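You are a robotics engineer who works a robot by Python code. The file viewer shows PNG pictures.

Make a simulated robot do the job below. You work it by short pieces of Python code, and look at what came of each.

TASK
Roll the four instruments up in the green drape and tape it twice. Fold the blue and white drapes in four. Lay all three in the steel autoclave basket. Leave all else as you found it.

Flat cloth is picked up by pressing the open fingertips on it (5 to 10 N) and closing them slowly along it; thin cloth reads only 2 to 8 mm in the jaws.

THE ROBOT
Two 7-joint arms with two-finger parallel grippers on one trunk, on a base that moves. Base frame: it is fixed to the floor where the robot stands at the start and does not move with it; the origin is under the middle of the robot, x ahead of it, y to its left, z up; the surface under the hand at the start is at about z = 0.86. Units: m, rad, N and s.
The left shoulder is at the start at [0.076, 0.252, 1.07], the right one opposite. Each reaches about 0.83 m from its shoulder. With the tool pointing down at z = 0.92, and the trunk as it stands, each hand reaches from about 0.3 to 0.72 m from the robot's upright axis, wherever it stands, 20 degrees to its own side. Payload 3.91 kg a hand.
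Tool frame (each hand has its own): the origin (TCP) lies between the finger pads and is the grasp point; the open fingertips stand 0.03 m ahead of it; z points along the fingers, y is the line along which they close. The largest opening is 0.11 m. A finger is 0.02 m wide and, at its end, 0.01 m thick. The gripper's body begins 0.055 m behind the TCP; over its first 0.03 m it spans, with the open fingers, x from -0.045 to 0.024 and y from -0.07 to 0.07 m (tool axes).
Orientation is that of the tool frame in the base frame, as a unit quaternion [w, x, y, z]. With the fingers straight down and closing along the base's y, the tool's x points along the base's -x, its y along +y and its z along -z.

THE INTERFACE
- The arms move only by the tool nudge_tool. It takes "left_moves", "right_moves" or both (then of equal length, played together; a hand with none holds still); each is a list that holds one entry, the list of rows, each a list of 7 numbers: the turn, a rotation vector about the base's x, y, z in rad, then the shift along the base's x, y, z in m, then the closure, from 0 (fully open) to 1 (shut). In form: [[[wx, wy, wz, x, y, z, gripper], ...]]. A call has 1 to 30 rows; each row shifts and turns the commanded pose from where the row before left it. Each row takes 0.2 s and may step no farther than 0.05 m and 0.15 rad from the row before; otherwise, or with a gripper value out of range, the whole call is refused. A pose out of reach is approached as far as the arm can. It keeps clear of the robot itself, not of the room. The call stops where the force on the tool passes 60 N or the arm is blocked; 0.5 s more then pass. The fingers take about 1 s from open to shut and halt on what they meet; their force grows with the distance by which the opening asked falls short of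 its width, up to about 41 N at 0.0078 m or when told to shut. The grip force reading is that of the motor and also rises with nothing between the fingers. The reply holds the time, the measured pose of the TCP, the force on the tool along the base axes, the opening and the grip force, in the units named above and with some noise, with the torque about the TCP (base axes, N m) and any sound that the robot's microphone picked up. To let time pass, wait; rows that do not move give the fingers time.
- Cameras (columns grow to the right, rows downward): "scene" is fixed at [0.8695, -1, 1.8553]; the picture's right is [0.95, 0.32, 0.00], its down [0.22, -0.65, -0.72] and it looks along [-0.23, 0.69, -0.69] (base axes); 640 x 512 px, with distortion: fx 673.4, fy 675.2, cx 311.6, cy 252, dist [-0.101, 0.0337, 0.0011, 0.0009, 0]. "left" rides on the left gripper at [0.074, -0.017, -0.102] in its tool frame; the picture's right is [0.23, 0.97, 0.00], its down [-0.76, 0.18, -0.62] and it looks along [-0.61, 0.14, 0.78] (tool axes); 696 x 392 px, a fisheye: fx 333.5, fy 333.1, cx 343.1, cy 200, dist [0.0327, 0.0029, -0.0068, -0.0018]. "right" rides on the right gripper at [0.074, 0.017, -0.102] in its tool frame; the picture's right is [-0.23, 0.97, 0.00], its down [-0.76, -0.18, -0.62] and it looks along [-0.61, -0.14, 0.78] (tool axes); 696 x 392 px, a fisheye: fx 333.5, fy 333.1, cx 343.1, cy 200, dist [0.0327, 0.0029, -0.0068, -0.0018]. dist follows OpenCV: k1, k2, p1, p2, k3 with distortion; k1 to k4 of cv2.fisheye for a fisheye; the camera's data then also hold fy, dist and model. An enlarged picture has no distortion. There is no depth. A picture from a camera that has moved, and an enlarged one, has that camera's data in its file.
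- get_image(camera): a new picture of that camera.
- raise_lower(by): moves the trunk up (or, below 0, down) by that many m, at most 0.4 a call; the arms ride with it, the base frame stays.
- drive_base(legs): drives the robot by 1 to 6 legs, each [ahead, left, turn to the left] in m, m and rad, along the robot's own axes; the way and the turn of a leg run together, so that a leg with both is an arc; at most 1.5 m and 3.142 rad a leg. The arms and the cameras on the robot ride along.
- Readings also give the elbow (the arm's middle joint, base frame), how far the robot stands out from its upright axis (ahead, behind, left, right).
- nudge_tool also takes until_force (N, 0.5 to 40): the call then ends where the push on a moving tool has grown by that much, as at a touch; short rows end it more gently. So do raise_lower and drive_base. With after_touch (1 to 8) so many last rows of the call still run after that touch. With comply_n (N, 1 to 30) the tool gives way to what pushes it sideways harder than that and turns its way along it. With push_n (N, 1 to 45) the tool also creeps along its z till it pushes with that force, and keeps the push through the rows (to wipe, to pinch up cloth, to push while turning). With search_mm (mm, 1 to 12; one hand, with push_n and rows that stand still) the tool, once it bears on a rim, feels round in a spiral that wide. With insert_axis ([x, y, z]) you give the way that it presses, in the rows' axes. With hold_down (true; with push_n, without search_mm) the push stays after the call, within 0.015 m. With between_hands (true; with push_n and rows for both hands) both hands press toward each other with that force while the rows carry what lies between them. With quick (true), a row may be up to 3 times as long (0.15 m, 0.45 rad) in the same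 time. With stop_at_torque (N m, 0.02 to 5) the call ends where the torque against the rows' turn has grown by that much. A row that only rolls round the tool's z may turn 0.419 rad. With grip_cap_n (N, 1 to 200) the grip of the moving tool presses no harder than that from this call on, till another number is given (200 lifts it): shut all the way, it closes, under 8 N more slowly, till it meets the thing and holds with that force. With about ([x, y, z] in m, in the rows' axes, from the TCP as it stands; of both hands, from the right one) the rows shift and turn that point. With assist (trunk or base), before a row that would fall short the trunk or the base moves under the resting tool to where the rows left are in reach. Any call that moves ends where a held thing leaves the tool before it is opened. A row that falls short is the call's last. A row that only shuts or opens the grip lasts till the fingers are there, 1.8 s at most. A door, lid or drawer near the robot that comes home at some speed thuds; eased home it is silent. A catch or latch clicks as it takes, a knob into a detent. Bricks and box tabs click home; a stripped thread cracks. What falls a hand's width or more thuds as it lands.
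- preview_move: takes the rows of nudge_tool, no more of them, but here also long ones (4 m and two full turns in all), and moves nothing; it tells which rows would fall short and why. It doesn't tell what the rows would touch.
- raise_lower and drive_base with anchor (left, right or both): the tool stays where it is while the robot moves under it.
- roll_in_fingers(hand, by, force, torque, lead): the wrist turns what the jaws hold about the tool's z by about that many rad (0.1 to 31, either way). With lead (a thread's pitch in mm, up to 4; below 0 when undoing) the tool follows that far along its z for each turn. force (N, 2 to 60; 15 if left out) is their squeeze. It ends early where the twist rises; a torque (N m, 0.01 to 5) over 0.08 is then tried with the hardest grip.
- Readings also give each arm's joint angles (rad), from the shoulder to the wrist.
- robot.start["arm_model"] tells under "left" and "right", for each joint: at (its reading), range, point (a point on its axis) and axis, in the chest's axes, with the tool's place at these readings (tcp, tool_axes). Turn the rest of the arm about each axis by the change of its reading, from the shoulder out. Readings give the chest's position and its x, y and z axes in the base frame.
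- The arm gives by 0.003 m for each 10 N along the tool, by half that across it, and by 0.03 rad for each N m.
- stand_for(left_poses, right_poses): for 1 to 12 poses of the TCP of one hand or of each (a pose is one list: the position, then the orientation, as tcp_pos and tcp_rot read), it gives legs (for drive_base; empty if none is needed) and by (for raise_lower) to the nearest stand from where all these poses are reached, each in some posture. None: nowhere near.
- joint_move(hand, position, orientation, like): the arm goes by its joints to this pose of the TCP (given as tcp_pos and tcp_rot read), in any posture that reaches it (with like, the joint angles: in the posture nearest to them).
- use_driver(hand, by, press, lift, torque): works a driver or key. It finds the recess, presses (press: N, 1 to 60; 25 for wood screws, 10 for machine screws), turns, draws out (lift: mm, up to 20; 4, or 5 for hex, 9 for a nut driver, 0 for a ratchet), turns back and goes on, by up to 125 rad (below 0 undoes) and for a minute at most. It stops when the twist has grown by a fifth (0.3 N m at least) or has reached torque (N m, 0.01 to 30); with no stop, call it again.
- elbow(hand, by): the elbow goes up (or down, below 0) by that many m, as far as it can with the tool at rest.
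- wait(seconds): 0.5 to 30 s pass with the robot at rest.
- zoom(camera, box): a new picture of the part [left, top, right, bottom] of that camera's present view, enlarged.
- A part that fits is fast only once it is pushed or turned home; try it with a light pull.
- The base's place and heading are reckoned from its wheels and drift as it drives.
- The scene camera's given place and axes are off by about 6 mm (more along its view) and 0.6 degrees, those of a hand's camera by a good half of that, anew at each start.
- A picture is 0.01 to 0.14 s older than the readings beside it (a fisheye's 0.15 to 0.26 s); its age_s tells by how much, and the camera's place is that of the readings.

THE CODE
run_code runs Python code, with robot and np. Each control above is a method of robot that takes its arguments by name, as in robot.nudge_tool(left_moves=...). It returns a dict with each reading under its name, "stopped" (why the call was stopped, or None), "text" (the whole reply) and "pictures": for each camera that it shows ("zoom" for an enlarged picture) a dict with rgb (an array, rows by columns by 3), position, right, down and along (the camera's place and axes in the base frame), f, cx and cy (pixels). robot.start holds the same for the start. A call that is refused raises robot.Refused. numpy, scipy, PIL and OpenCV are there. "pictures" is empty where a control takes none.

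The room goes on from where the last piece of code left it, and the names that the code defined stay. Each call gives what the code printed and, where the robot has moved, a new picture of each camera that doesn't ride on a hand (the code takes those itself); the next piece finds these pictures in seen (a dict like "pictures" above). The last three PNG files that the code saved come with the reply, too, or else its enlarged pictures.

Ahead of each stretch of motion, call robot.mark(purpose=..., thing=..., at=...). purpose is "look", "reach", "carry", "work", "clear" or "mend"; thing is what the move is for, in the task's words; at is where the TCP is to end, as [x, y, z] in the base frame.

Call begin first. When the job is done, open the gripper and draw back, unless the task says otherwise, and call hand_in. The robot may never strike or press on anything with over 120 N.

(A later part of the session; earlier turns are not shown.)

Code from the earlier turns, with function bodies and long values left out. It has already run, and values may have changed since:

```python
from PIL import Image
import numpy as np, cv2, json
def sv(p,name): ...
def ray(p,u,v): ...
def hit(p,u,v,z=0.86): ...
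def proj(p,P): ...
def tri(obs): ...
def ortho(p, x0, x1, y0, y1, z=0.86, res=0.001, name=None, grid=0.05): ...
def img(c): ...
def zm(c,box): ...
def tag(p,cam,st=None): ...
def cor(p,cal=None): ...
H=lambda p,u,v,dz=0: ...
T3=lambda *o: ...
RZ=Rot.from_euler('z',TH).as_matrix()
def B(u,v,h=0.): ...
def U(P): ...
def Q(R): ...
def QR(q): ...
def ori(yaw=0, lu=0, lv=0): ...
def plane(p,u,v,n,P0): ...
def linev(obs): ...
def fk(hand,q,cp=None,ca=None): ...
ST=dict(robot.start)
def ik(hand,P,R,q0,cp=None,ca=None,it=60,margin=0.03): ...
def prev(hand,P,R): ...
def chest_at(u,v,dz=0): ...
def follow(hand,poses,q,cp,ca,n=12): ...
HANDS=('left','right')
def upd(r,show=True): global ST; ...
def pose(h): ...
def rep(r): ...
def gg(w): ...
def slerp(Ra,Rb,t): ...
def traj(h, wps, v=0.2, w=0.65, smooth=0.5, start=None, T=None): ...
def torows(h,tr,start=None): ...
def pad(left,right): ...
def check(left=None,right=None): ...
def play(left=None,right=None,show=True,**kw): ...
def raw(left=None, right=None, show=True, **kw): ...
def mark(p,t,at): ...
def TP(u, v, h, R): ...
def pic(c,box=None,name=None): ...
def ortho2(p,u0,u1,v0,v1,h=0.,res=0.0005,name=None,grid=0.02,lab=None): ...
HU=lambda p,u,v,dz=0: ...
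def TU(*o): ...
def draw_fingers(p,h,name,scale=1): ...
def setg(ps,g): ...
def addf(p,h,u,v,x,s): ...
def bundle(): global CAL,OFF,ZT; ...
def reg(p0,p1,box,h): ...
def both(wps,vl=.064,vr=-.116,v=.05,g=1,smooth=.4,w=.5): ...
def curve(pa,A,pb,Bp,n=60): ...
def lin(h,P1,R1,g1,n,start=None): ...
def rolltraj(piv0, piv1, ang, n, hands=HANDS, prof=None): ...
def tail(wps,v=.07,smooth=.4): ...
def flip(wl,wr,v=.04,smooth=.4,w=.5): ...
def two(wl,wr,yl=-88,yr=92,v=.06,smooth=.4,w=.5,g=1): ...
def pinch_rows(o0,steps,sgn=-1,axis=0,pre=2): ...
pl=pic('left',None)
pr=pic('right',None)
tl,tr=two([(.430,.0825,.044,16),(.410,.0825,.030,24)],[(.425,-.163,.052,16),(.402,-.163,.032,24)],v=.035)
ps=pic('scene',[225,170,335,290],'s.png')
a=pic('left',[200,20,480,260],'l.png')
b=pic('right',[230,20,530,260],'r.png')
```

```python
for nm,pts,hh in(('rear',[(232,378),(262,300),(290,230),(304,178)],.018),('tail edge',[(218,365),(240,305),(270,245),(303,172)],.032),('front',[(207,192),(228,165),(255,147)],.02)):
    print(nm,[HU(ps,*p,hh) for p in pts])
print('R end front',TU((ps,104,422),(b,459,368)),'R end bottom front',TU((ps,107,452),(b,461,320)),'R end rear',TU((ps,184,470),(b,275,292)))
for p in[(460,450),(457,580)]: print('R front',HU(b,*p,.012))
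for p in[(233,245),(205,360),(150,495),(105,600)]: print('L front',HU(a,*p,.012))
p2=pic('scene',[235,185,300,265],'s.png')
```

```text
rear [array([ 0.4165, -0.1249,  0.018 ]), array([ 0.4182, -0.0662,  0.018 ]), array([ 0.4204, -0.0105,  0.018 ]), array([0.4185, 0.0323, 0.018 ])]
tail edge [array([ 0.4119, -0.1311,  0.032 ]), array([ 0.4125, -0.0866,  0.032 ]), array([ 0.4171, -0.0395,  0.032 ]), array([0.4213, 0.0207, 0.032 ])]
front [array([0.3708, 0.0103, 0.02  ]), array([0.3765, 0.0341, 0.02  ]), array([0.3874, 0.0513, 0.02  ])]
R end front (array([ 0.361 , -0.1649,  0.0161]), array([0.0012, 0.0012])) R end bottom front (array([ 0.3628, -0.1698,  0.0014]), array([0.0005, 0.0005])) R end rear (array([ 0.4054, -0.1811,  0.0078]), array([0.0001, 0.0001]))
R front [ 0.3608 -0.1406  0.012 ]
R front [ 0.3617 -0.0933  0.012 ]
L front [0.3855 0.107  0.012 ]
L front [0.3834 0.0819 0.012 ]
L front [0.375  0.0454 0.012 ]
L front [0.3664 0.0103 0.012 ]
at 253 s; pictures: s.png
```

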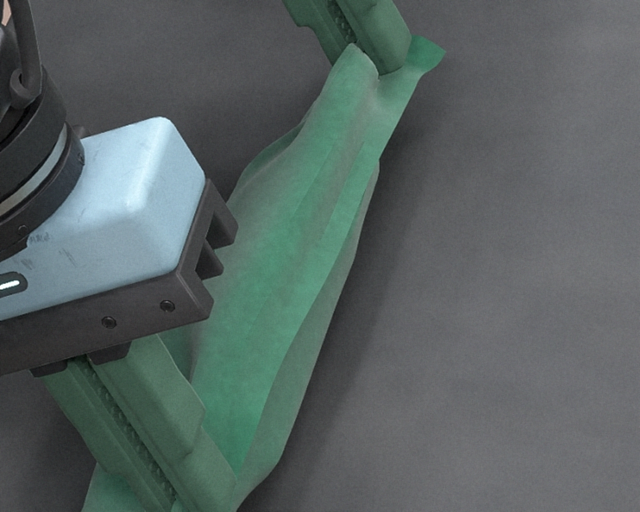

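```python
tl,tr=two([(.420,.083,.054,14),(.505,.083,.054,6),(.515,.083,.032,6),(.465,.0835,.027,18)],[(.415,-.163,.064,14),(.505,-.163,.064,6),(.515,-.163,.034,6),(.460,-.1635,.028,18)],v=.06,smooth=.5)
print(len(tl),check(tl,tr))
mark('work','green drape',tl[-1][0])
r=play(tl,tr)
ps=pic('scene',[235,170,345,290],'s.png')
a=pic('left',[200,20,480,260],'l.png'); b=pic('right',[230,20,530,260],'r.png')
```

```text
22 every row is in reach
t 257.7 stopped: None
  left uvh [0.4558 0.0834 0.0552] tip [0.465  0.0833 0.0267] z [ 0.31 -0.   -0.95] F [ 0.1 -2.7 -0.1] open 0.0033 gf 40.3 q [ 2.1   0.57 -1.52  1.92  1.27 -1.55 -0.19]
  right uvh [ 0.4497 -0.1632  0.0569] tip [ 0.459  -0.1632  0.0284] z [ 0.31 -0.   -0.95] F [0.4 2.4 0. ] open 0.0029 gf 40.5 q [ 2.1   0.63 -1.52  1.97  1.28 -1.54 -0.27]
  | left joints allow a turn about the tool's z of: [2.793, -3.316]
  | right joints allow a turn about the tool's z of: [3.491, -2.793]
  | stops so far: 1, the hardest at 64 N
at 258 s; pictures: scene, s.png, l.png, r.png
```

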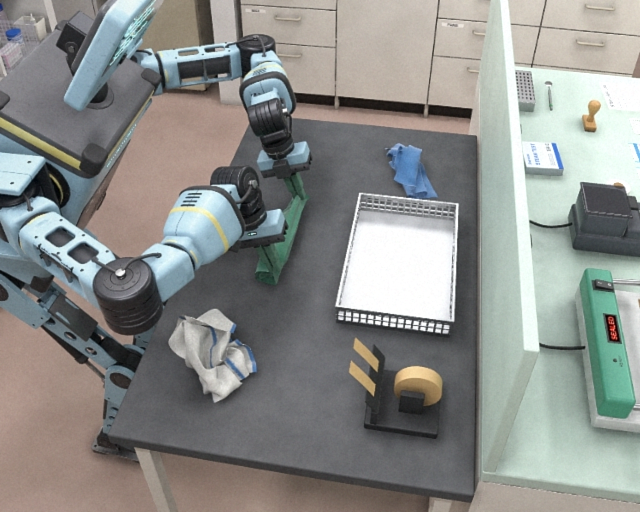

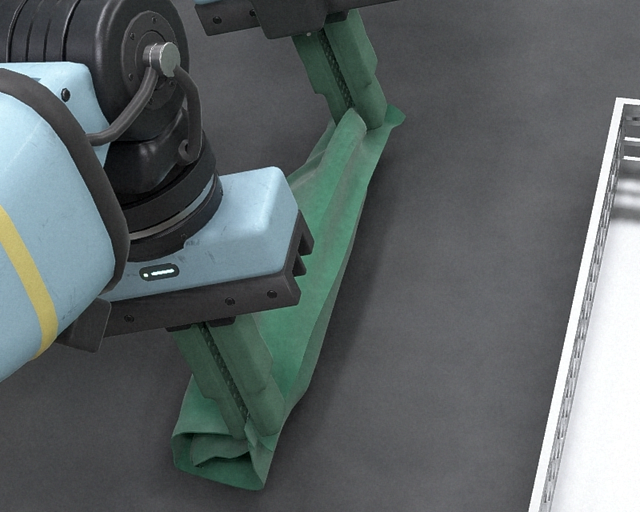

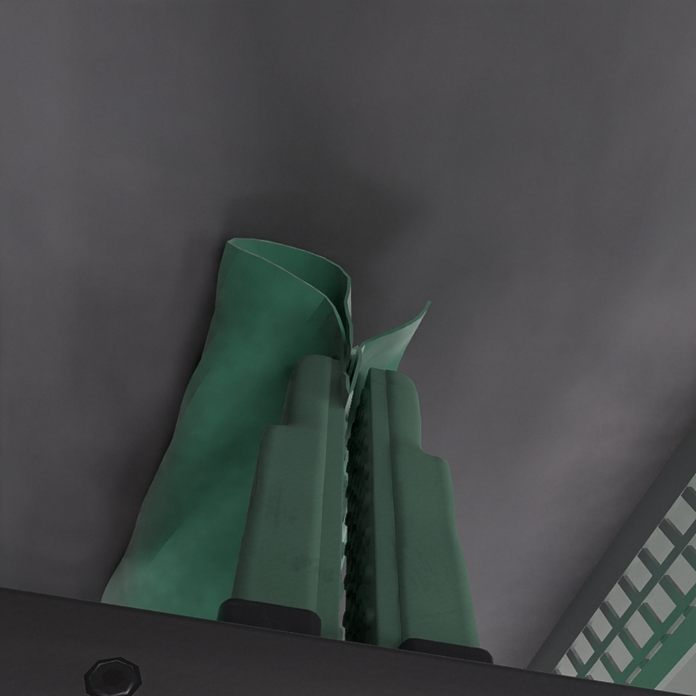

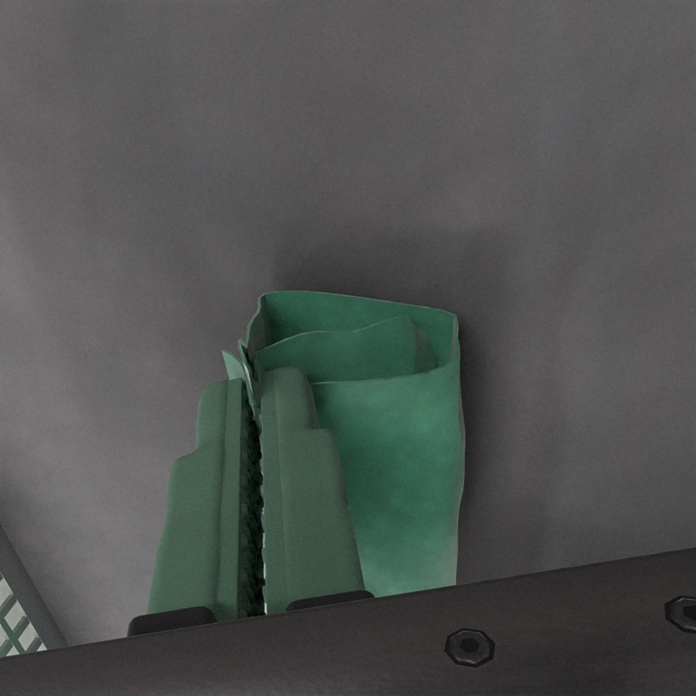

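```python
tl,tr=two([(.470,.0835,.060,14),(.530,.0835,.076,10)],[(.467,-.1635,.068,14),(.530,-.1635,.088,10)],v=.06,smooth=.5)
print(len(tl),check(tl,tr))
mark('work','green drape',tl[-1][0])
F0={h:RZ.T@np.array(ST[h+'_ft_force']) for h in HANDS}
r=play(tl,tr)
ps=pic('scene',[250,160,360,280],'s.png')
a=pic('left',[200,20,480,260],'l.png'); b=pic('right',[230,20,530,260],'r.png')
```

```text
12 every row is in reach
t 260.6 stopped: None
  left uvh [0.5243 0.0824 0.1051] tip [0.5296 0.0823 0.0756] z [ 0.18 -0.   -0.98] F [ 0.  -3.4 -1.8] open 0.0033 gf 41.1 q [ 2.16  0.44 -1.44  1.5   1.45 -1.63 -0.48]
  right uvh [ 0.5251 -0.1632  0.1163] tip [ 0.5304 -0.163   0.0868] z [ 0.17  0.01 -0.98] F [-0.3  2.9 -1.8] open 0.0029 gf 41.5 q [ 2.19  0.48 -1.45  1.52  1.48 -1.63 -0.58]
  | left joints allow a turn about the tool's z of: [2.443, -3.491]
  | right joints allow a turn about the tool's z of: [3.491, -2.269]
  | stops so far: 1, the hardest at 64 N
at 262 s; pictures: scene, s.png, l.png, r.png
```

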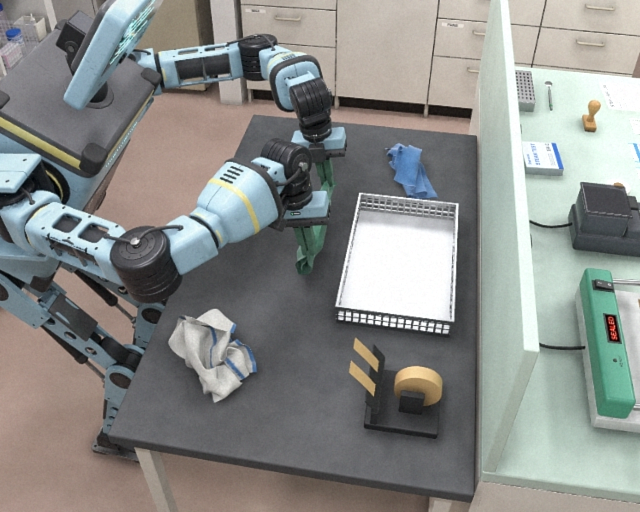

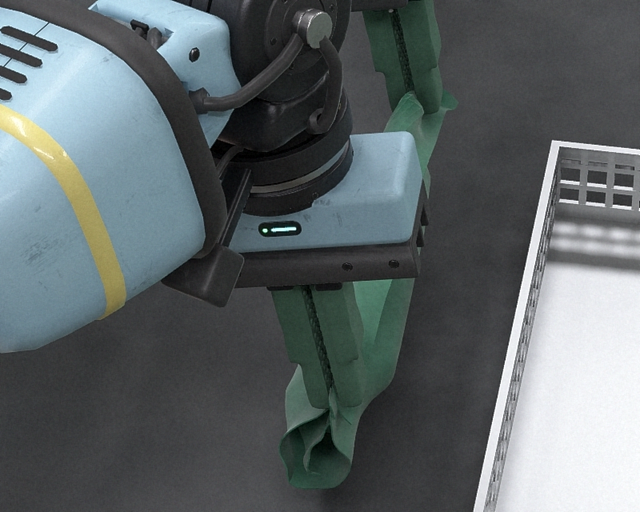

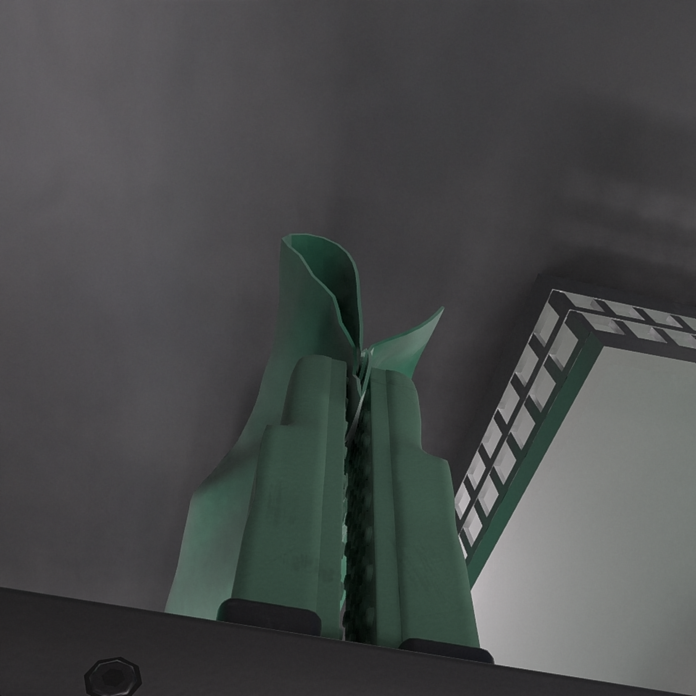

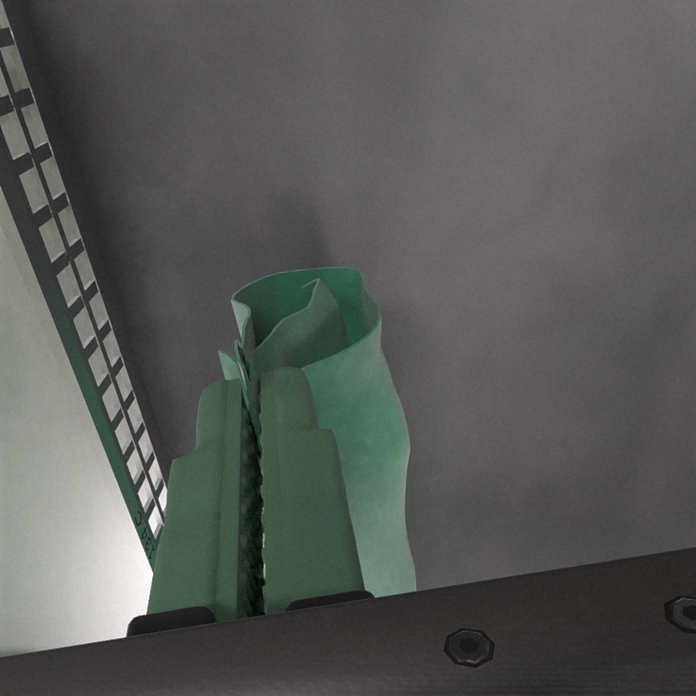

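```python
print('R end bottom front',TU((ps,293,486),(b,357,270)),'rear crease',TU((ps,350,455),(b,232,298)),'front',TU((ps,279,440),(b,381,320)))
for hh in(.02,.035,.05):
    print(hh,'rear',[HU(ps,*p,hh) for p in[(391,378),(405,320),(430,180)]],'Rfront',[HU(b,*p,hh) for p in[(409,445),(415,590)]],'Lfront',[HU(a,*p,hh) for p in[(191,497),(166,610)]])
print(TU((ps,287,385),(b,409,445)))
```

```text
R end bottom front (array([ 0.5105, -0.174 ,  0.0358]), array([0.0008, 0.0008])) rear crease (array([ 0.539 , -0.1821,  0.0675]), array([0.0019, 0.0019])) front (array([ 0.5039, -0.1706,  0.0617]), array([0.0008, 0.0008]))
0.02 rear [array([ 0.5417, -0.0749,  0.02  ]), array([ 0.5415, -0.0307,  0.02  ]), array([0.5364, 0.0838, 0.02  ])] Rfront [array([ 0.4989, -0.1032,  0.02  ]), array([ 0.4999, -0.0268,  0.02  ])] Lfront [array([0.5055, 0.0059, 0.02  ]), array([ 0.5029, -0.0497,  0.02  ])]
0.035 rear [array([ 0.5444, -0.0909,  0.035 ]), array([ 0.5442, -0.0473,  0.035 ]), array([0.5392, 0.0655, 0.035 ])] Rfront [array([ 0.4987, -0.1139,  0.035 ]), array([ 0.4995, -0.0434,  0.035 ])] Lfront [array([0.5042, 0.0185, 0.035 ]), array([ 0.5017, -0.0324,  0.035 ])]
0.05 rear [array([ 0.5471, -0.1068,  0.05  ]), array([ 0.5469, -0.0639,  0.05  ]), array([0.542 , 0.0471, 0.05  ])] Rfront [array([ 0.4984, -0.1246,  0.05  ]), array([ 0.4992, -0.06  ,  0.05  ])] Lfront [array([0.5028, 0.0312, 0.05  ]), array([ 0.5006, -0.0151,  0.05  ])]
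(array([ 0.4992, -0.1288,  0.0573]), array([0.0012, 0.0012]))
at 262 s; pictures: none, as the robot has not moved
```

```python
tl,tr=two([(.535,.0835,.052,14),(.490,.084,.040,26)],[(.535,-.1635,.062,14),(.488,-.164,.046,26)],v=.035,smooth=.4)
print(len(tl),check(tl,tr))
mark('work','green drape',tl[-1][0])
r=play(tl,tr)
ps=pic('scene',[245,165,355,285],'s.png')
a=pic('left',[200,20,480,260],'l.png'); b=pic('right',[230,20,530,260],'r.png')
```

```text
14 every row is in reach
t 267.9 stopped: None
  left uvh [0.4775 0.0851 0.0678] tip [0.4905 0.0851 0.0408] z [ 0.43  0.   -0.9 ] F [-0.1 -4.5 -0.7] open 0.0033 gf 40.9 q [ 2.12  0.58 -1.53  1.94  1.15 -1.52 -0.17]
  right uvh [ 0.4745 -0.1635  0.0738] tip [ 0.4875 -0.1634  0.0468] z [ 0.44  0.   -0.9 ] F [ 0.   4.2 -1. ] open 0.0029 gf 40.5 q [ 2.12  0.64 -1.51  1.97  1.16 -1.52 -0.27]
  | left joints allow a turn about the tool's z of: [2.967, -3.491]
  | right joints allow a turn about the tool's z of: [3.491, -2.793]
  | stops so far: 1, the hardest at 64 N
at 268 s; pictures: scene, s.png, l.png, r.png
```

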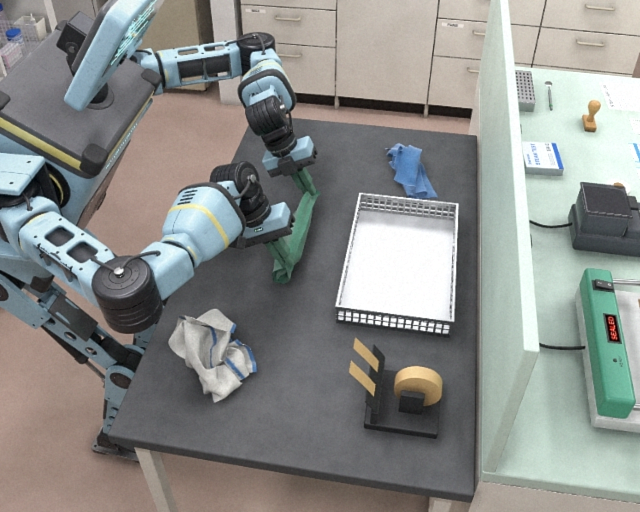

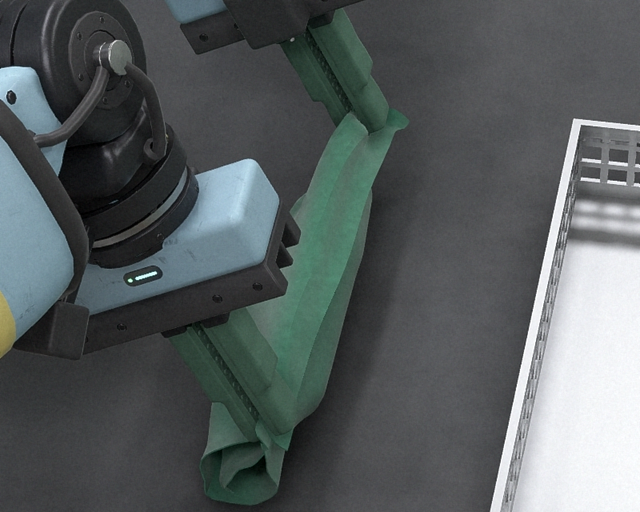

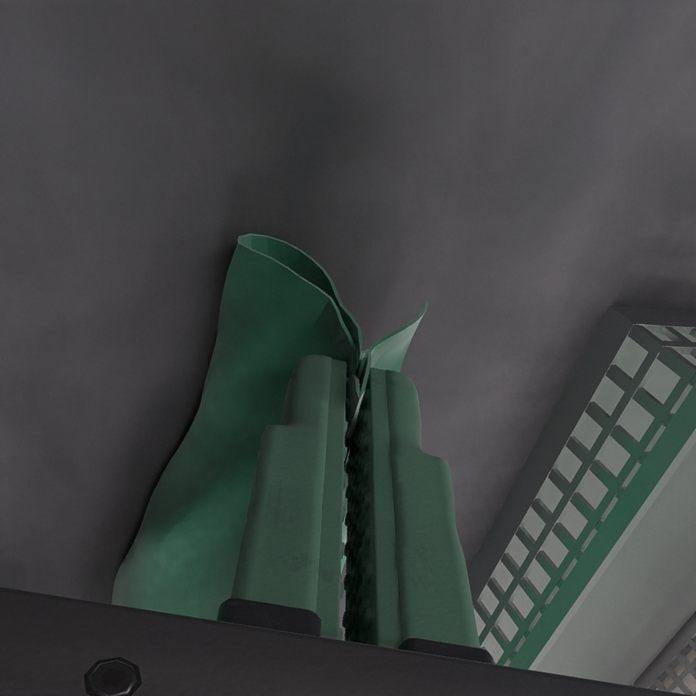

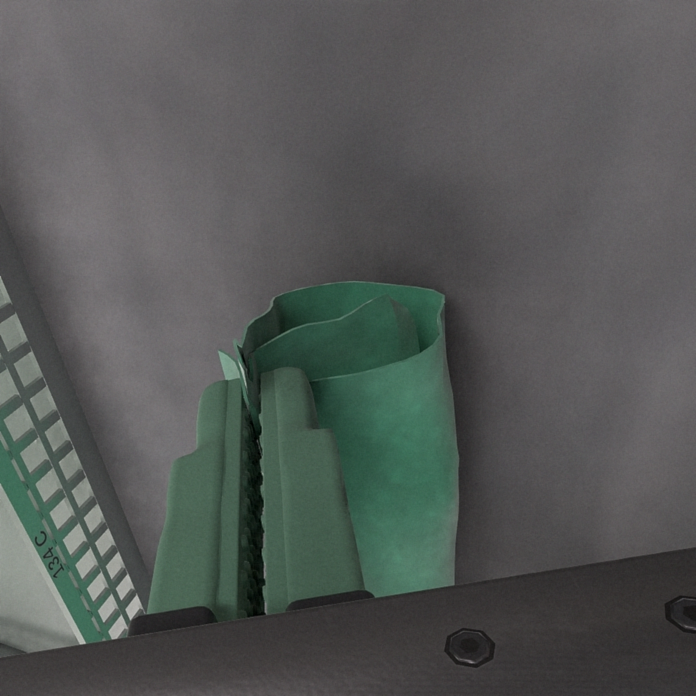

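```python
for nm,pts,hh in(('rear',[(321,400),(345,310),(368,230),(371,195)],.018),('tail edge',[(296,400),(315,335),(345,265),(368,190)],.040)):
    print(nm,[HU(ps,*p,hh) for p in pts])
for p in[(456,460),(454,580)]: print('R front',HU(b,*p,.014))
for p in[(200,410),(150,500),(113,595)]: print('L front',HU(a,*p,.014))
p2=pic('scene',[275,185,330,275],'s.png')
```

```text
rear [array([ 0.502 , -0.1114,  0.018 ]), array([ 0.5015, -0.044 ,  0.018 ]), array([0.502, 0.02 , 0.018]), array([0.4985, 0.0487, 0.018 ])]
tail edge [array([ 0.4949, -0.1359,  0.04  ]), array([ 0.4952, -0.0886,  0.04  ]), array([ 0.5002, -0.0344,  0.04  ]), array([0.5011, 0.0264, 0.04  ])]
R front [ 0.4508 -0.13    0.014 ]
R front [ 0.4516 -0.0821  0.014 ]
L front [0.4684 0.0651 0.014 ]
L front [0.4593 0.0379 0.014 ]
L front [0.4523 0.0038 0.014 ]
at 268 s; pictures: s.png
```

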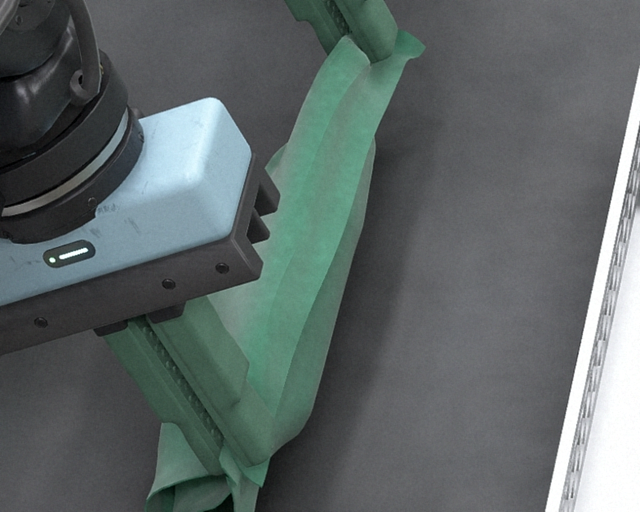

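```python
tl,tr=two([(.483,.0815,.027,20)],[(.481,-.161,.029,20)],v=.03,smooth=.2)
play(tl,tr,show=False)
RL=ori(-88,20); RR=ori(92,20)
mark('clear','green drape',TP(.46,.09,.10,RL))
tl=traj('left',[(TP(.484,.0815,.027,RL),RL,gg(.018)),(TP(.470,.084,.065,RL),RL,gg(.020)),(TP(.460,.090,.100,ori(-88,10)),ori(-88,10),gg(.020))],v=.08,smooth=.3)
tr=traj('right',[(TP(.482,-.161,.029,RR),RR,gg(.018)),(TP(.468,-.163,.067,RR),RR,gg(.020)),(TP(.470,-.185,.115,RR),RR,gg(.022))],v=.08,smooth=.3,T=len(tl)*.2)
tl=[(P,R,max(gg(.02),min(g,gg(.018)))) for P,R,g in tl]; tr=[(P,R,max(gg(.022),min(g,gg(.018)))) for P,R,g in tr]
# first open with hardly any motion
raw(left=[[0,0,0,.0005,0,0,gg(.018)]]*2,right=[[0,0,0,.0005,0,0,gg(.018)]]*2,show=False)
tl=traj('left',[(TP(.470,.084,.065,RL),RL,gg(.020)),(TP(.460,.090,.100,ori(-88,10)),ori(-88,10),gg(.020))],v=.08,smooth=.3)
tr=traj('right',[(TP(.468,-.163,.067,RR),RR,gg(.020)),(TP(.470,-.185,.115,RR),RR,gg(.022))],v=.08,smooth=.3,T=len(tl)*.2)
r=play(tl,tr)
ps=pic('scene',[245,180,345,295],'s.png'); pl=pic('left',None); pr=pic('right',None)
Image.fromarray(np.hstack([np.asarray(pl['rgb']),np.asarray(pr['rgb'])]).astype(np.uint8)).save('lr.png')
```

```text
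t 272.7 stopped: None
  left uvh [0.4547 0.0897 0.13  ] tip [0.4598 0.0897 0.1005] z [ 0.17  0.   -0.99] F [-0.  -0.2 -0.4] open 0.0183 gf 0.0 q [ 2.22  0.54 -1.38  1.79  1.54 -1.73 -0.3 ]
  right uvh [ 0.4598 -0.1852  0.1433] tip [ 0.4699 -0.1853  0.1151] z [ 0.34 -0.   -0.94] F [-0.3 -0.4  0. ] open 0.0209 gf 0.0 q [ 2.25  0.67 -1.4   1.93  1.42 -1.66 -0.36]
  | left joints allow a turn about the tool's z of: [2.618, -3.316]
  | right joints allow a turn about the tool's z of: [3.316, -2.618]
  | stops so far: 1, the hardest at 64 N
at 273 s; pictures: scene, s.png, lr.png
```

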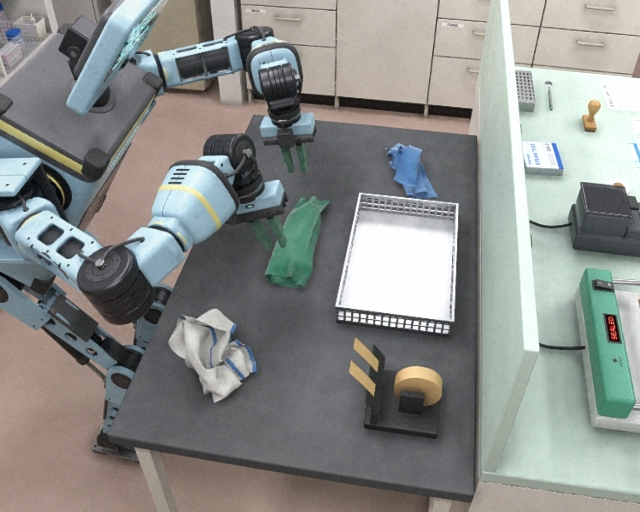

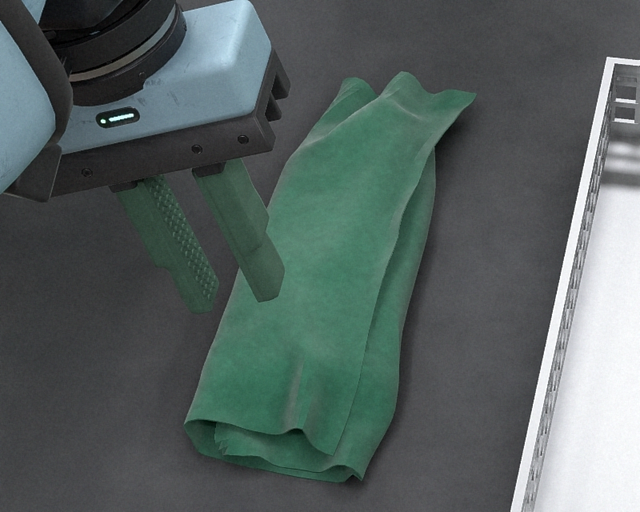

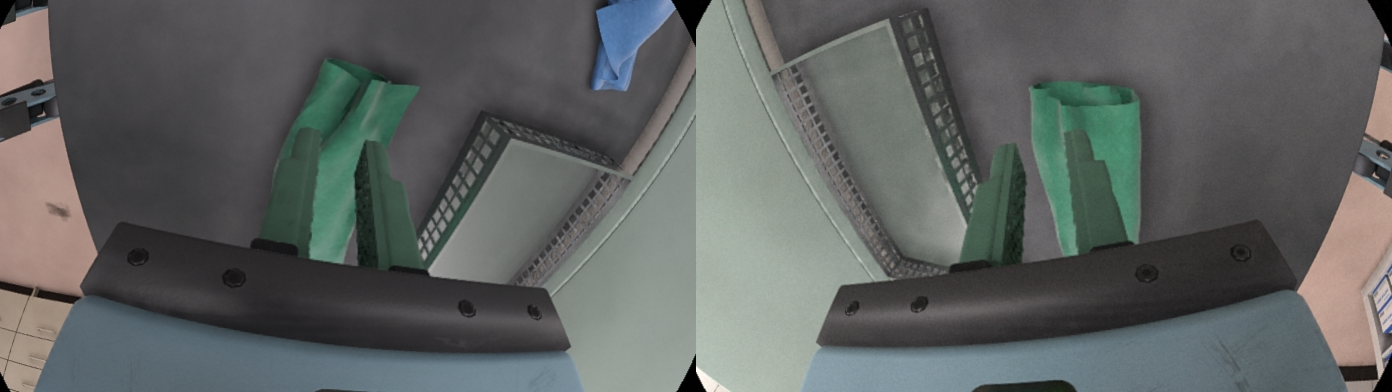

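```python
a=pic('left',[250,40,470,270],'l.png'); b=pic('right',[310,60,480,260],'r.png'); p2=pic('scene',[255,190,340,292],'s.png')
```

```text
at 273 s; pictures: l.png, r.png, s.png
```

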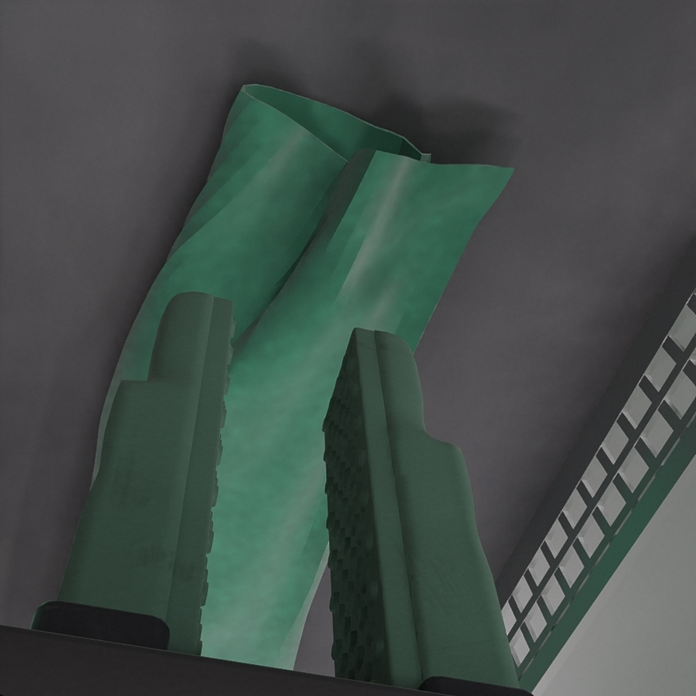

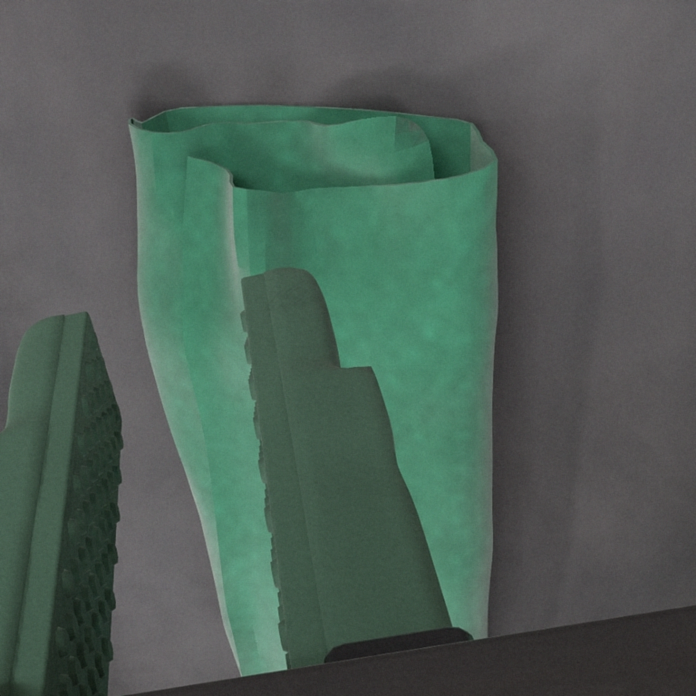

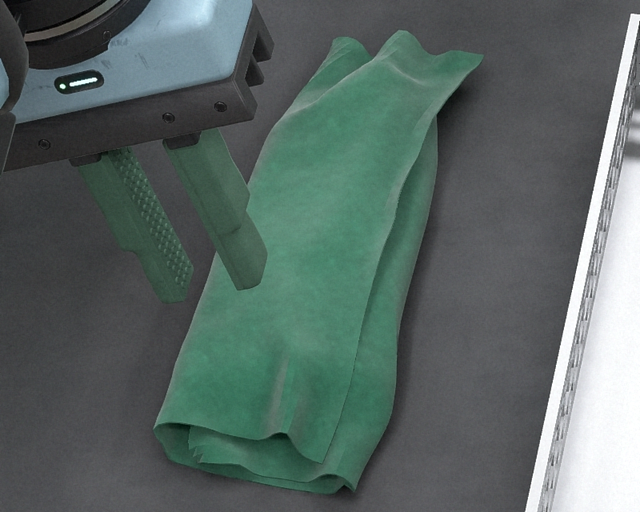

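```python
print('tail corner R',TU((p2,322,462),(b,188,157)),'inner rear R',TU((p2,355,491),(b,131,122)))
print('tail corner L',TU((p2,484,55),(a,513,168)))
seamS=[(322,462),(345,405),(362,330),(377,265),(398,200),(420,150),(440,108),(462,82),(484,55)]
print('seam from right cam'); curve(b,[(183,240),(190,330),(203,420),(220,540),(242,660)],p2,seamS)
print('seam from left cam'); curve(a,[(478,225),(445,290),(418,345),(318,580),(297,660)],p2,seamS)
for p in[(380,440),(396,380),(400,320),(420,240),(436,175),(436,125)]: print('rear S',HU(p2,*p,.012),HU(p2,*p,.02))
for p in[(140,280),(160,400),(200,520),(225,620)]: print('rear R',HU(b,*p,.012))
for p in[(497,200),(494,400),(490,580)]: print('front R',HU(b,*p,.014))
for p in[(175,250),(120,370),(98,450)]: print('front L',HU(a,*p,.014))
pd=pic('scene',[335,325,455,445],'d.png')
```

```text
tail corner R (array([ 0.5082, -0.1716,  0.0093]), array([0.0005, 0.0005])) inner rear R (array([ 0.5234, -0.179 ,  0.0029]), array([0.0001, 0.0001]))
tail corner L (array([0.5321, 0.1014, 0.0087]), array([0.0001, 0.0001]))
seam from right cam
(183, 240) [337. 425.] [ 0.5114 -0.1531  0.0134] err 0.0001
(190, 330) [350. 383.] [ 0.5128 -0.1299  0.0162] err 0.0007
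(203, 420) [361. 334.] [ 0.5128 -0.1043  0.0202] err 0.0008
(220, 540) [378. 261.] [ 0.5129 -0.0657  0.0265] err 0.0002
(242, 660) [404. 185.] [ 0.515  -0.0133  0.0252] err 0.0006
seam from left cam
(478, 225) [470.  72.] [0.5281 0.0858 0.0103] err 0.0001
(445, 290) [456.  90.] [0.5244 0.068  0.014 ] err 0.0001
(418, 345) [443. 105.] [0.5212 0.0523 0.0175] err 0.0003
(318, 580) [396. 208.] [ 0.5145 -0.0315  0.0272] err 0.0002
(297, 660) [383. 246.] [ 0.515  -0.0637  0.0336] err 0.0003
rear S [ 0.5301 -0.1574  0.012 ] [ 0.5316 -0.1652  0.02  ]
rear S [ 0.5304 -0.1217  0.012 ] [ 0.5319 -0.1297  0.02  ]
rear S [ 0.5256 -0.0854  0.012 ] [ 0.5272 -0.0938  0.02  ]
rear S [ 0.5254 -0.0339  0.012 ] [ 0.5269 -0.0426  0.02  ]
rear S [0.525 0.01  0.012] [0.5266 0.0009 0.02  ]
rear S [0.5192 0.0441 0.012 ] [0.5209 0.0347 0.02  ]
rear R [ 0.5262 -0.1414  0.012 ]
rear R [ 0.5288 -0.1037  0.012 ]
rear R [ 0.5251 -0.0594  0.012 ]
rear R [ 0.5245 -0.0157  0.012 ]
front R [ 0.4375 -0.1603  0.014 ]
front R [ 0.4384 -0.1083  0.014 ]
front R [ 0.4399 -0.047   0.014 ]
front L [0.4515 0.066  0.014 ]
front L [0.4432 0.0291 0.014 ]
front L [0.4408 0.0012 0.014 ]
at 273 s; pictures: d.png
```

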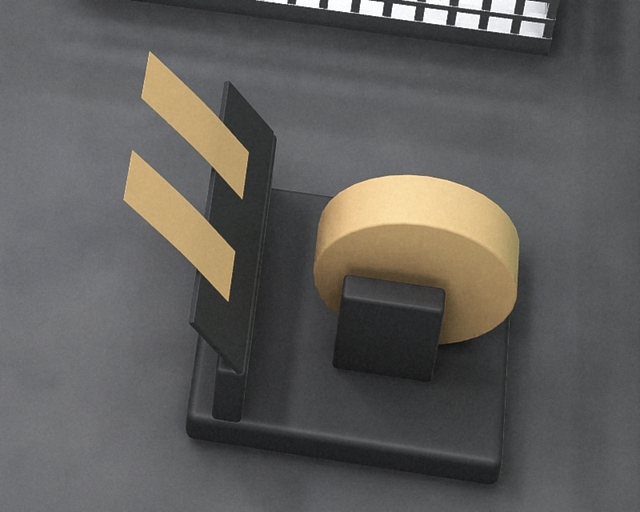

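```python
Rt=ori(90,37)
pre=TP(.627,-.401,.155,Rt)
tr=traj('right',[(TP(.53,-.30,.17,ori(91,28)),ori(91,28),gg(.026)),(pre,Rt,gg(.026))],v=.2)
print(len(tr),check(None,tr))
print(check(None,traj('right',[(pre,Rt,gg(.026)),(TP(.664,-.451,.107,Rt),Rt,gg(.026)),(TP(.70,-.451,.14,Rt),Rt,gg(.026))])))
Rl=ori(90,55); RLp=ori(-88,-8,-12)
for vv in(-.10,-.01):
    t1=traj('left',[(TP(.503,vv,.10,RLp),RLp,1),(TP(.503,vv,.025,RLp),RLp,1)])
    t2=traj('right',[(TP(.478,vv,.10,Rl),Rl,1),(TP(.478,vv,.034,Rl),Rl,1)])
    print(vv,check(t1,t2))
```

```text
10 every row is in reach
every row is in reach
-0.1 every row is in reach
-0.01 every row is in reach
at 273 s; pictures: scene
```

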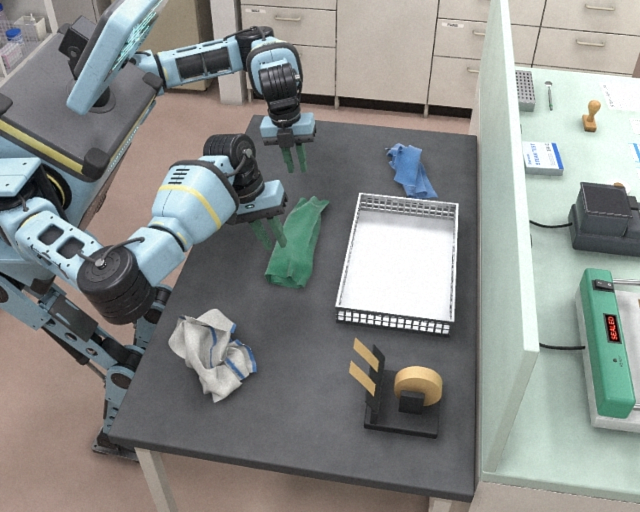

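```python
R0L=ori(-89,0)
tl=traj('left',[(TP(.480,-.03,.09,R0L),R0L,gg(.10)),(TP(.486,-.082,.055,R0L),R0L,gg(.108),.15),(TP(.486,-.082,.005,R0L),R0L,gg(.108),.06)],v=.15)
tr=traj('right',[(TP(.53,-.30,.17,ori(91,28)),ori(91,28),gg(.026)),(pre,Rt,gg(.026))],v=.2)
print(len(tl),len(tr),check(tl,tr))
mark('reach','tape',pre)
r=play(tl,tr)
ps=pic('scene',[245,190,345,295],'s.png'); pr=pic('right',None,'r.png'); pl=pic('left',None,'l.png')
```

```text
13 10 every row is in reach
t 275.6 stopped: None
  left uvh [ 0.486  -0.0819  0.0349] tip [ 0.4861 -0.0817  0.0049] z [ 0.    0.01 -1.  ] F [ 0.1 -0.4 -0.5] open 0.1056 gf 0.1 q [ 2.09 -0.01 -1.5   1.17  1.51 -1.63 -0.37]
  right uvh [ 0.6095 -0.4017  0.179 ] tip [ 0.6276 -0.4016  0.1551] z [ 0.6  0.  -0.8] F [-0.4 -0.4  0.1] open 0.0268 gf 0.0 q [ 2.23  0.93 -1.38  1.47  1.28 -1.29 -1.02]
  | left joints allow a turn about the tool's z of: [2.618, -3.316]
  | right joints allow a turn about the tool's z of: [5.236, -1.92]
  | stops so far: 1, the hardest at 64 N
at 276 s; pictures: scene, s.png, r.png, l.png
```

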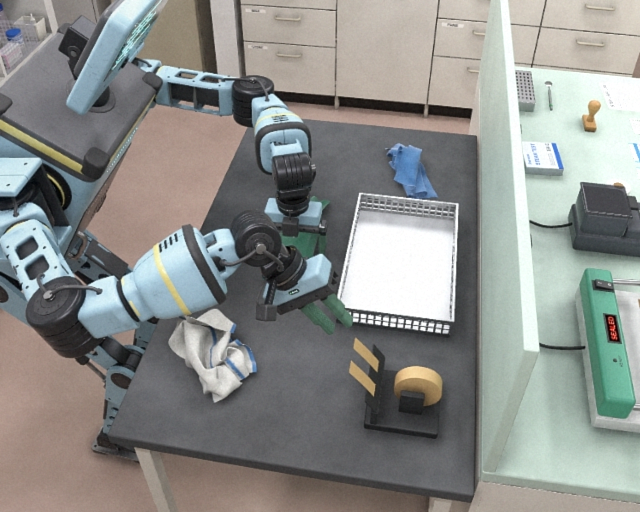

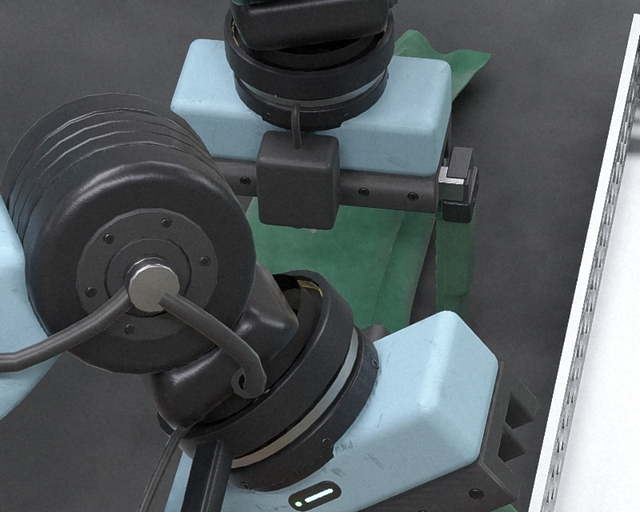

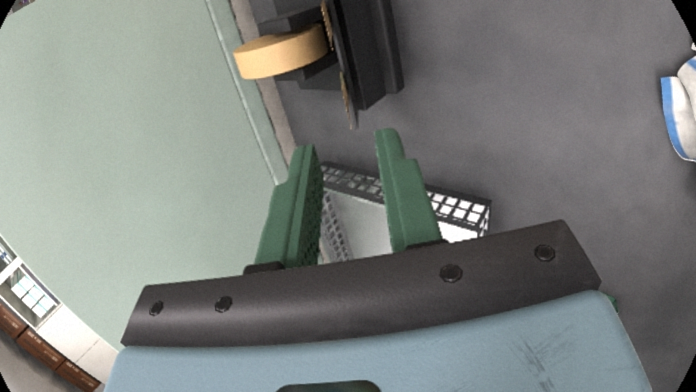

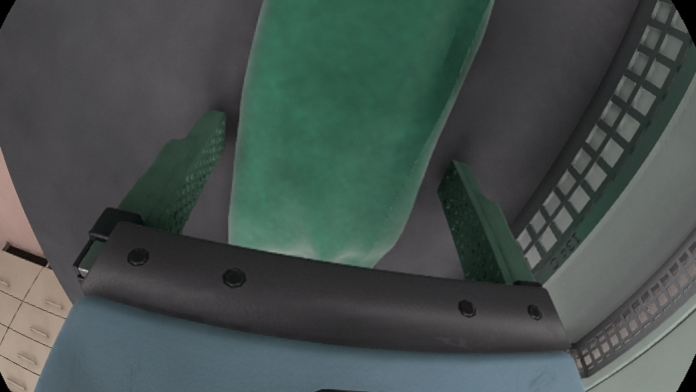

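```python
b=pic('right',[270,0,420,150],'r.png'); pd=pic('scene',[335,315,415,405],'d.png')
```

```text
at 276 s; pictures: r.png, d.png
```

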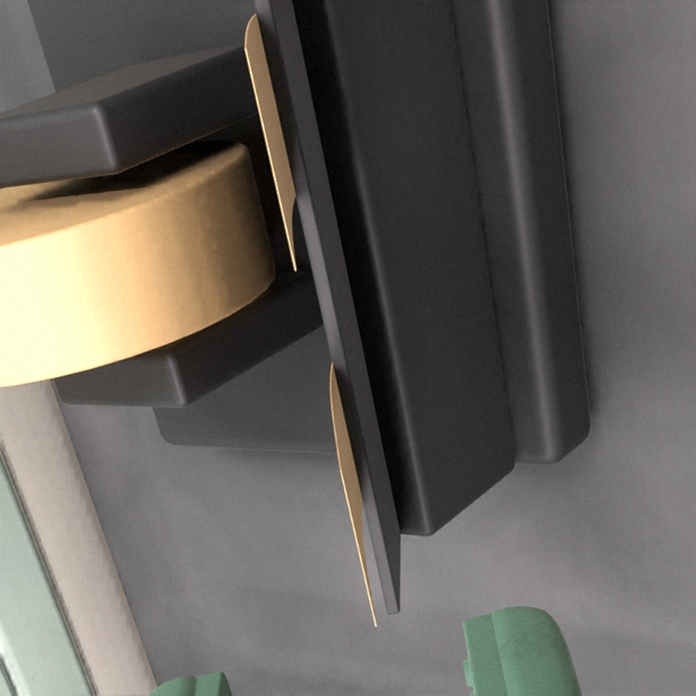

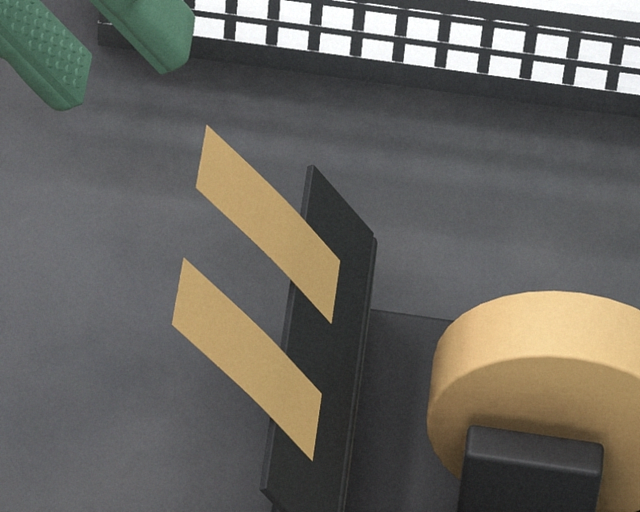

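```python
print('s2 free L',TU((pd,207,125),(b,376,626)),'s2 free R',TU((pd,196,187),(b,341,472)))
print('s2 stuck R',TU((pd,332,323),(b,332,364)))
print('s1 free L',TU((pd,184,257),(b,296,271)),'s1 free R',TU((pd,172,324),(b,245,48)),'s1 stuck R',TU((pd,313,461),(b,255,14)))
print('plate top L',TU((pd,311,166),(b,393,612)))
cs=cor(pd)
def on_v(p,px,py,v):
    o,d=ray(cor(p),px,py); ou=U(o); du=RZ.T@d; t=(v-ou[1])/du[1]; return ou+t*du
for px,py,v in[(207,125,-.389),(260,177,-.389),(302,219,-.389),(340,261,-.389),(196,187,-.413),(332,323,-.413)]: print(on_v(pd,px,py,v))
```

```text
s2 free L (array([ 0.6521, -0.392 ,  0.1234]), array([0.0011, 0.0011])) s2 free R (array([ 0.6519, -0.4155,  0.1234]), array([0.001, 0.001]))
s2 stuck R (array([ 0.6955, -0.4117,  0.0675]), array([0.002, 0.002]))
s1 free L (array([ 0.6517, -0.4411,  0.1231]), array([0.001, 0.001])) s1 free R (array([ 0.6514, -0.4648,  0.123 ]), array([0.0009, 0.0009])) s1 stuck R (array([ 0.695 , -0.4642,  0.0684]), array([0.0006, 0.0006]))
plate top L (array([ 0.6826, -0.3693,  0.0837]), array([0.0007, 0.0007]))
[ 0.6521 -0.389   0.1215]
[ 0.6688 -0.389   0.1006]
[ 0.6822 -0.389   0.0833]
[ 0.6948 -0.389   0.0655]
[ 0.652  -0.413   0.1219]
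[ 0.6948 -0.413   0.066 ]
at 276 s; pictures: none, as the robot has not moved
```

```python
Rt=ori(90,37.5)
tr=traj('right',[(TP(.6612,-.403,.1115,Rt),Rt,gg(.016),.06),(TP(.6615,-.403,.1112,Rt),Rt,1.0,.001)],v=.06,smooth=.3)
tl=traj('left',[(TP(.482,-.082,.004,R0L),R0L,gg(.092),.02),(TP(.471,-.082,.004,R0L),R0L,gg(.064),.008)],smooth=.3)
print(len(tl),len(tr))
mark('reach','tape',tr[-1][0])
r=play(tl,tr,grip_cap_n=14)
ps=pic('scene',[245,190,345,295],'s.png'); b=pic('right',[250,20,450,200],'r.png'); pl=pic('left',None,'l.png')
```

```text
10 9
t 278.8 stopped: None
  left uvh [ 0.4707 -0.0823  0.0346] tip [ 0.4707 -0.0824  0.0046] z [-0. -0. -1.] F [ 0.1 -0.3 -0.4] open 0.0618 gf 0.1 q [ 2.09  0.02 -1.49  1.25  1.52 -1.63 -0.33]
  right uvh [ 0.6431 -0.403   0.1348] tip [ 0.6613 -0.403   0.111 ] z [ 0.61 -0.   -0.79] F [-0.4 -0.1  0.4] open 0.0015 gf 12.9 q [ 2.14  0.86 -1.4   1.34  1.23 -1.18 -1.06]
  | left joints allow a turn about the tool's z of: [2.618, -3.316]
  | right joints allow a turn about the tool's z of: [4.189, -1.92]
  | stops so far: 1, the hardest at 64 N
at 279 s; pictures: scene, s.png, r.png, l.png
```

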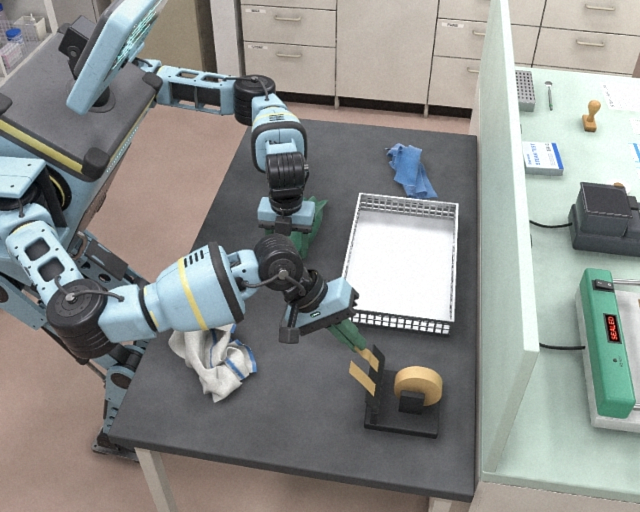

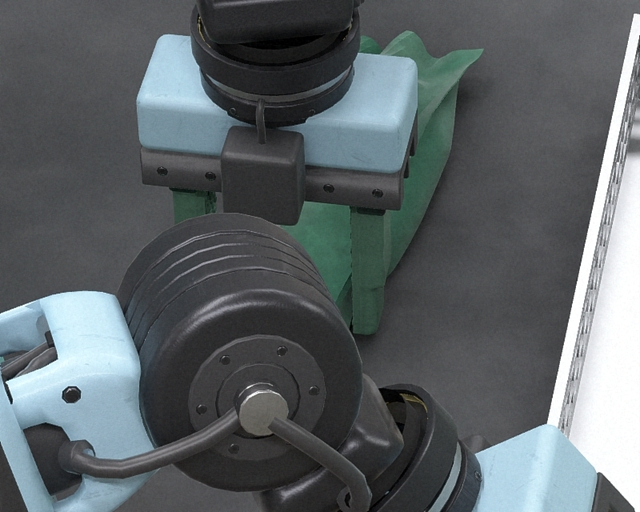

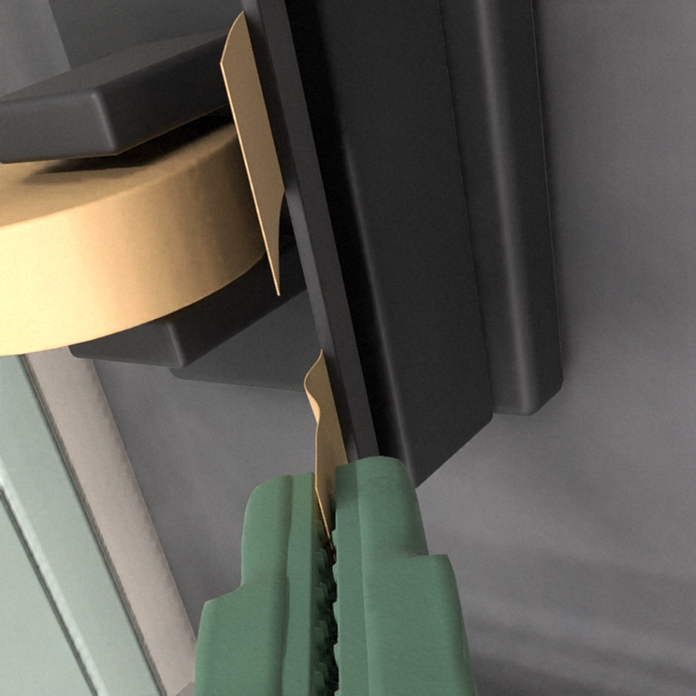

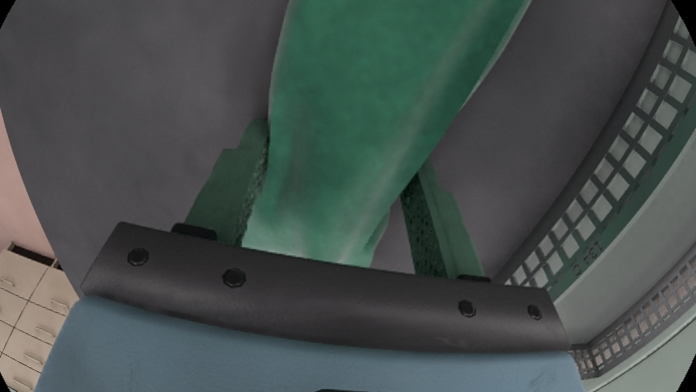

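```python
R1=ori(90,32)
tr=traj('right',[(TP(.680,-.403,.1175,ori(90,34)),ori(90,34),1),(TP(.695,-.403,.123,R1),R1,1),(TP(.697,-.403,.142,R1),R1,1)],v=.025,smooth=.3)
tl=traj('left',[(TP(.466,-.082,.004,R0L),R0L,gg(.054),.005)],smooth=.3)
print(check(tl,tr))
mark('work','tape',tr[-1][0])
r=play(tl,tr,until_force=10)
pd=pic('scene',[335,315,415,405],'d.png'); b=pic('right',[250,20,450,200],'r.png'); pl=pic('left',None,'l.png')
```

```text
every row is in reach
t 282.0 stopped: None
  left uvh [ 0.466  -0.0814  0.0341] tip [ 0.466  -0.0815  0.0041] z [-0. -0. -1.] F [ 0.4 -0.5 -0.4] open 0.0541 gf 0.3 q [ 2.08  0.03 -1.49  1.28  1.51 -1.63 -0.31]
  right uvh [ 0.6812 -0.4026  0.1676] tip [ 0.6972 -0.4025  0.1422] z [ 0.53  0.   -0.85] F [-0.2 -0.5  0. ] open 0.0015 gf 12.6 q [ 2.22  0.65 -1.36  0.96  1.32 -1.3  -1.27]
  | left joints allow a turn about the tool's z of: [2.618, -3.316]
  | right joints allow a turn about the tool's z of: [4.363, -1.745]
  | stops so far: 1, the hardest at 64 N
at 283 s; pictures: scene, d.png, r.png, l.png
```

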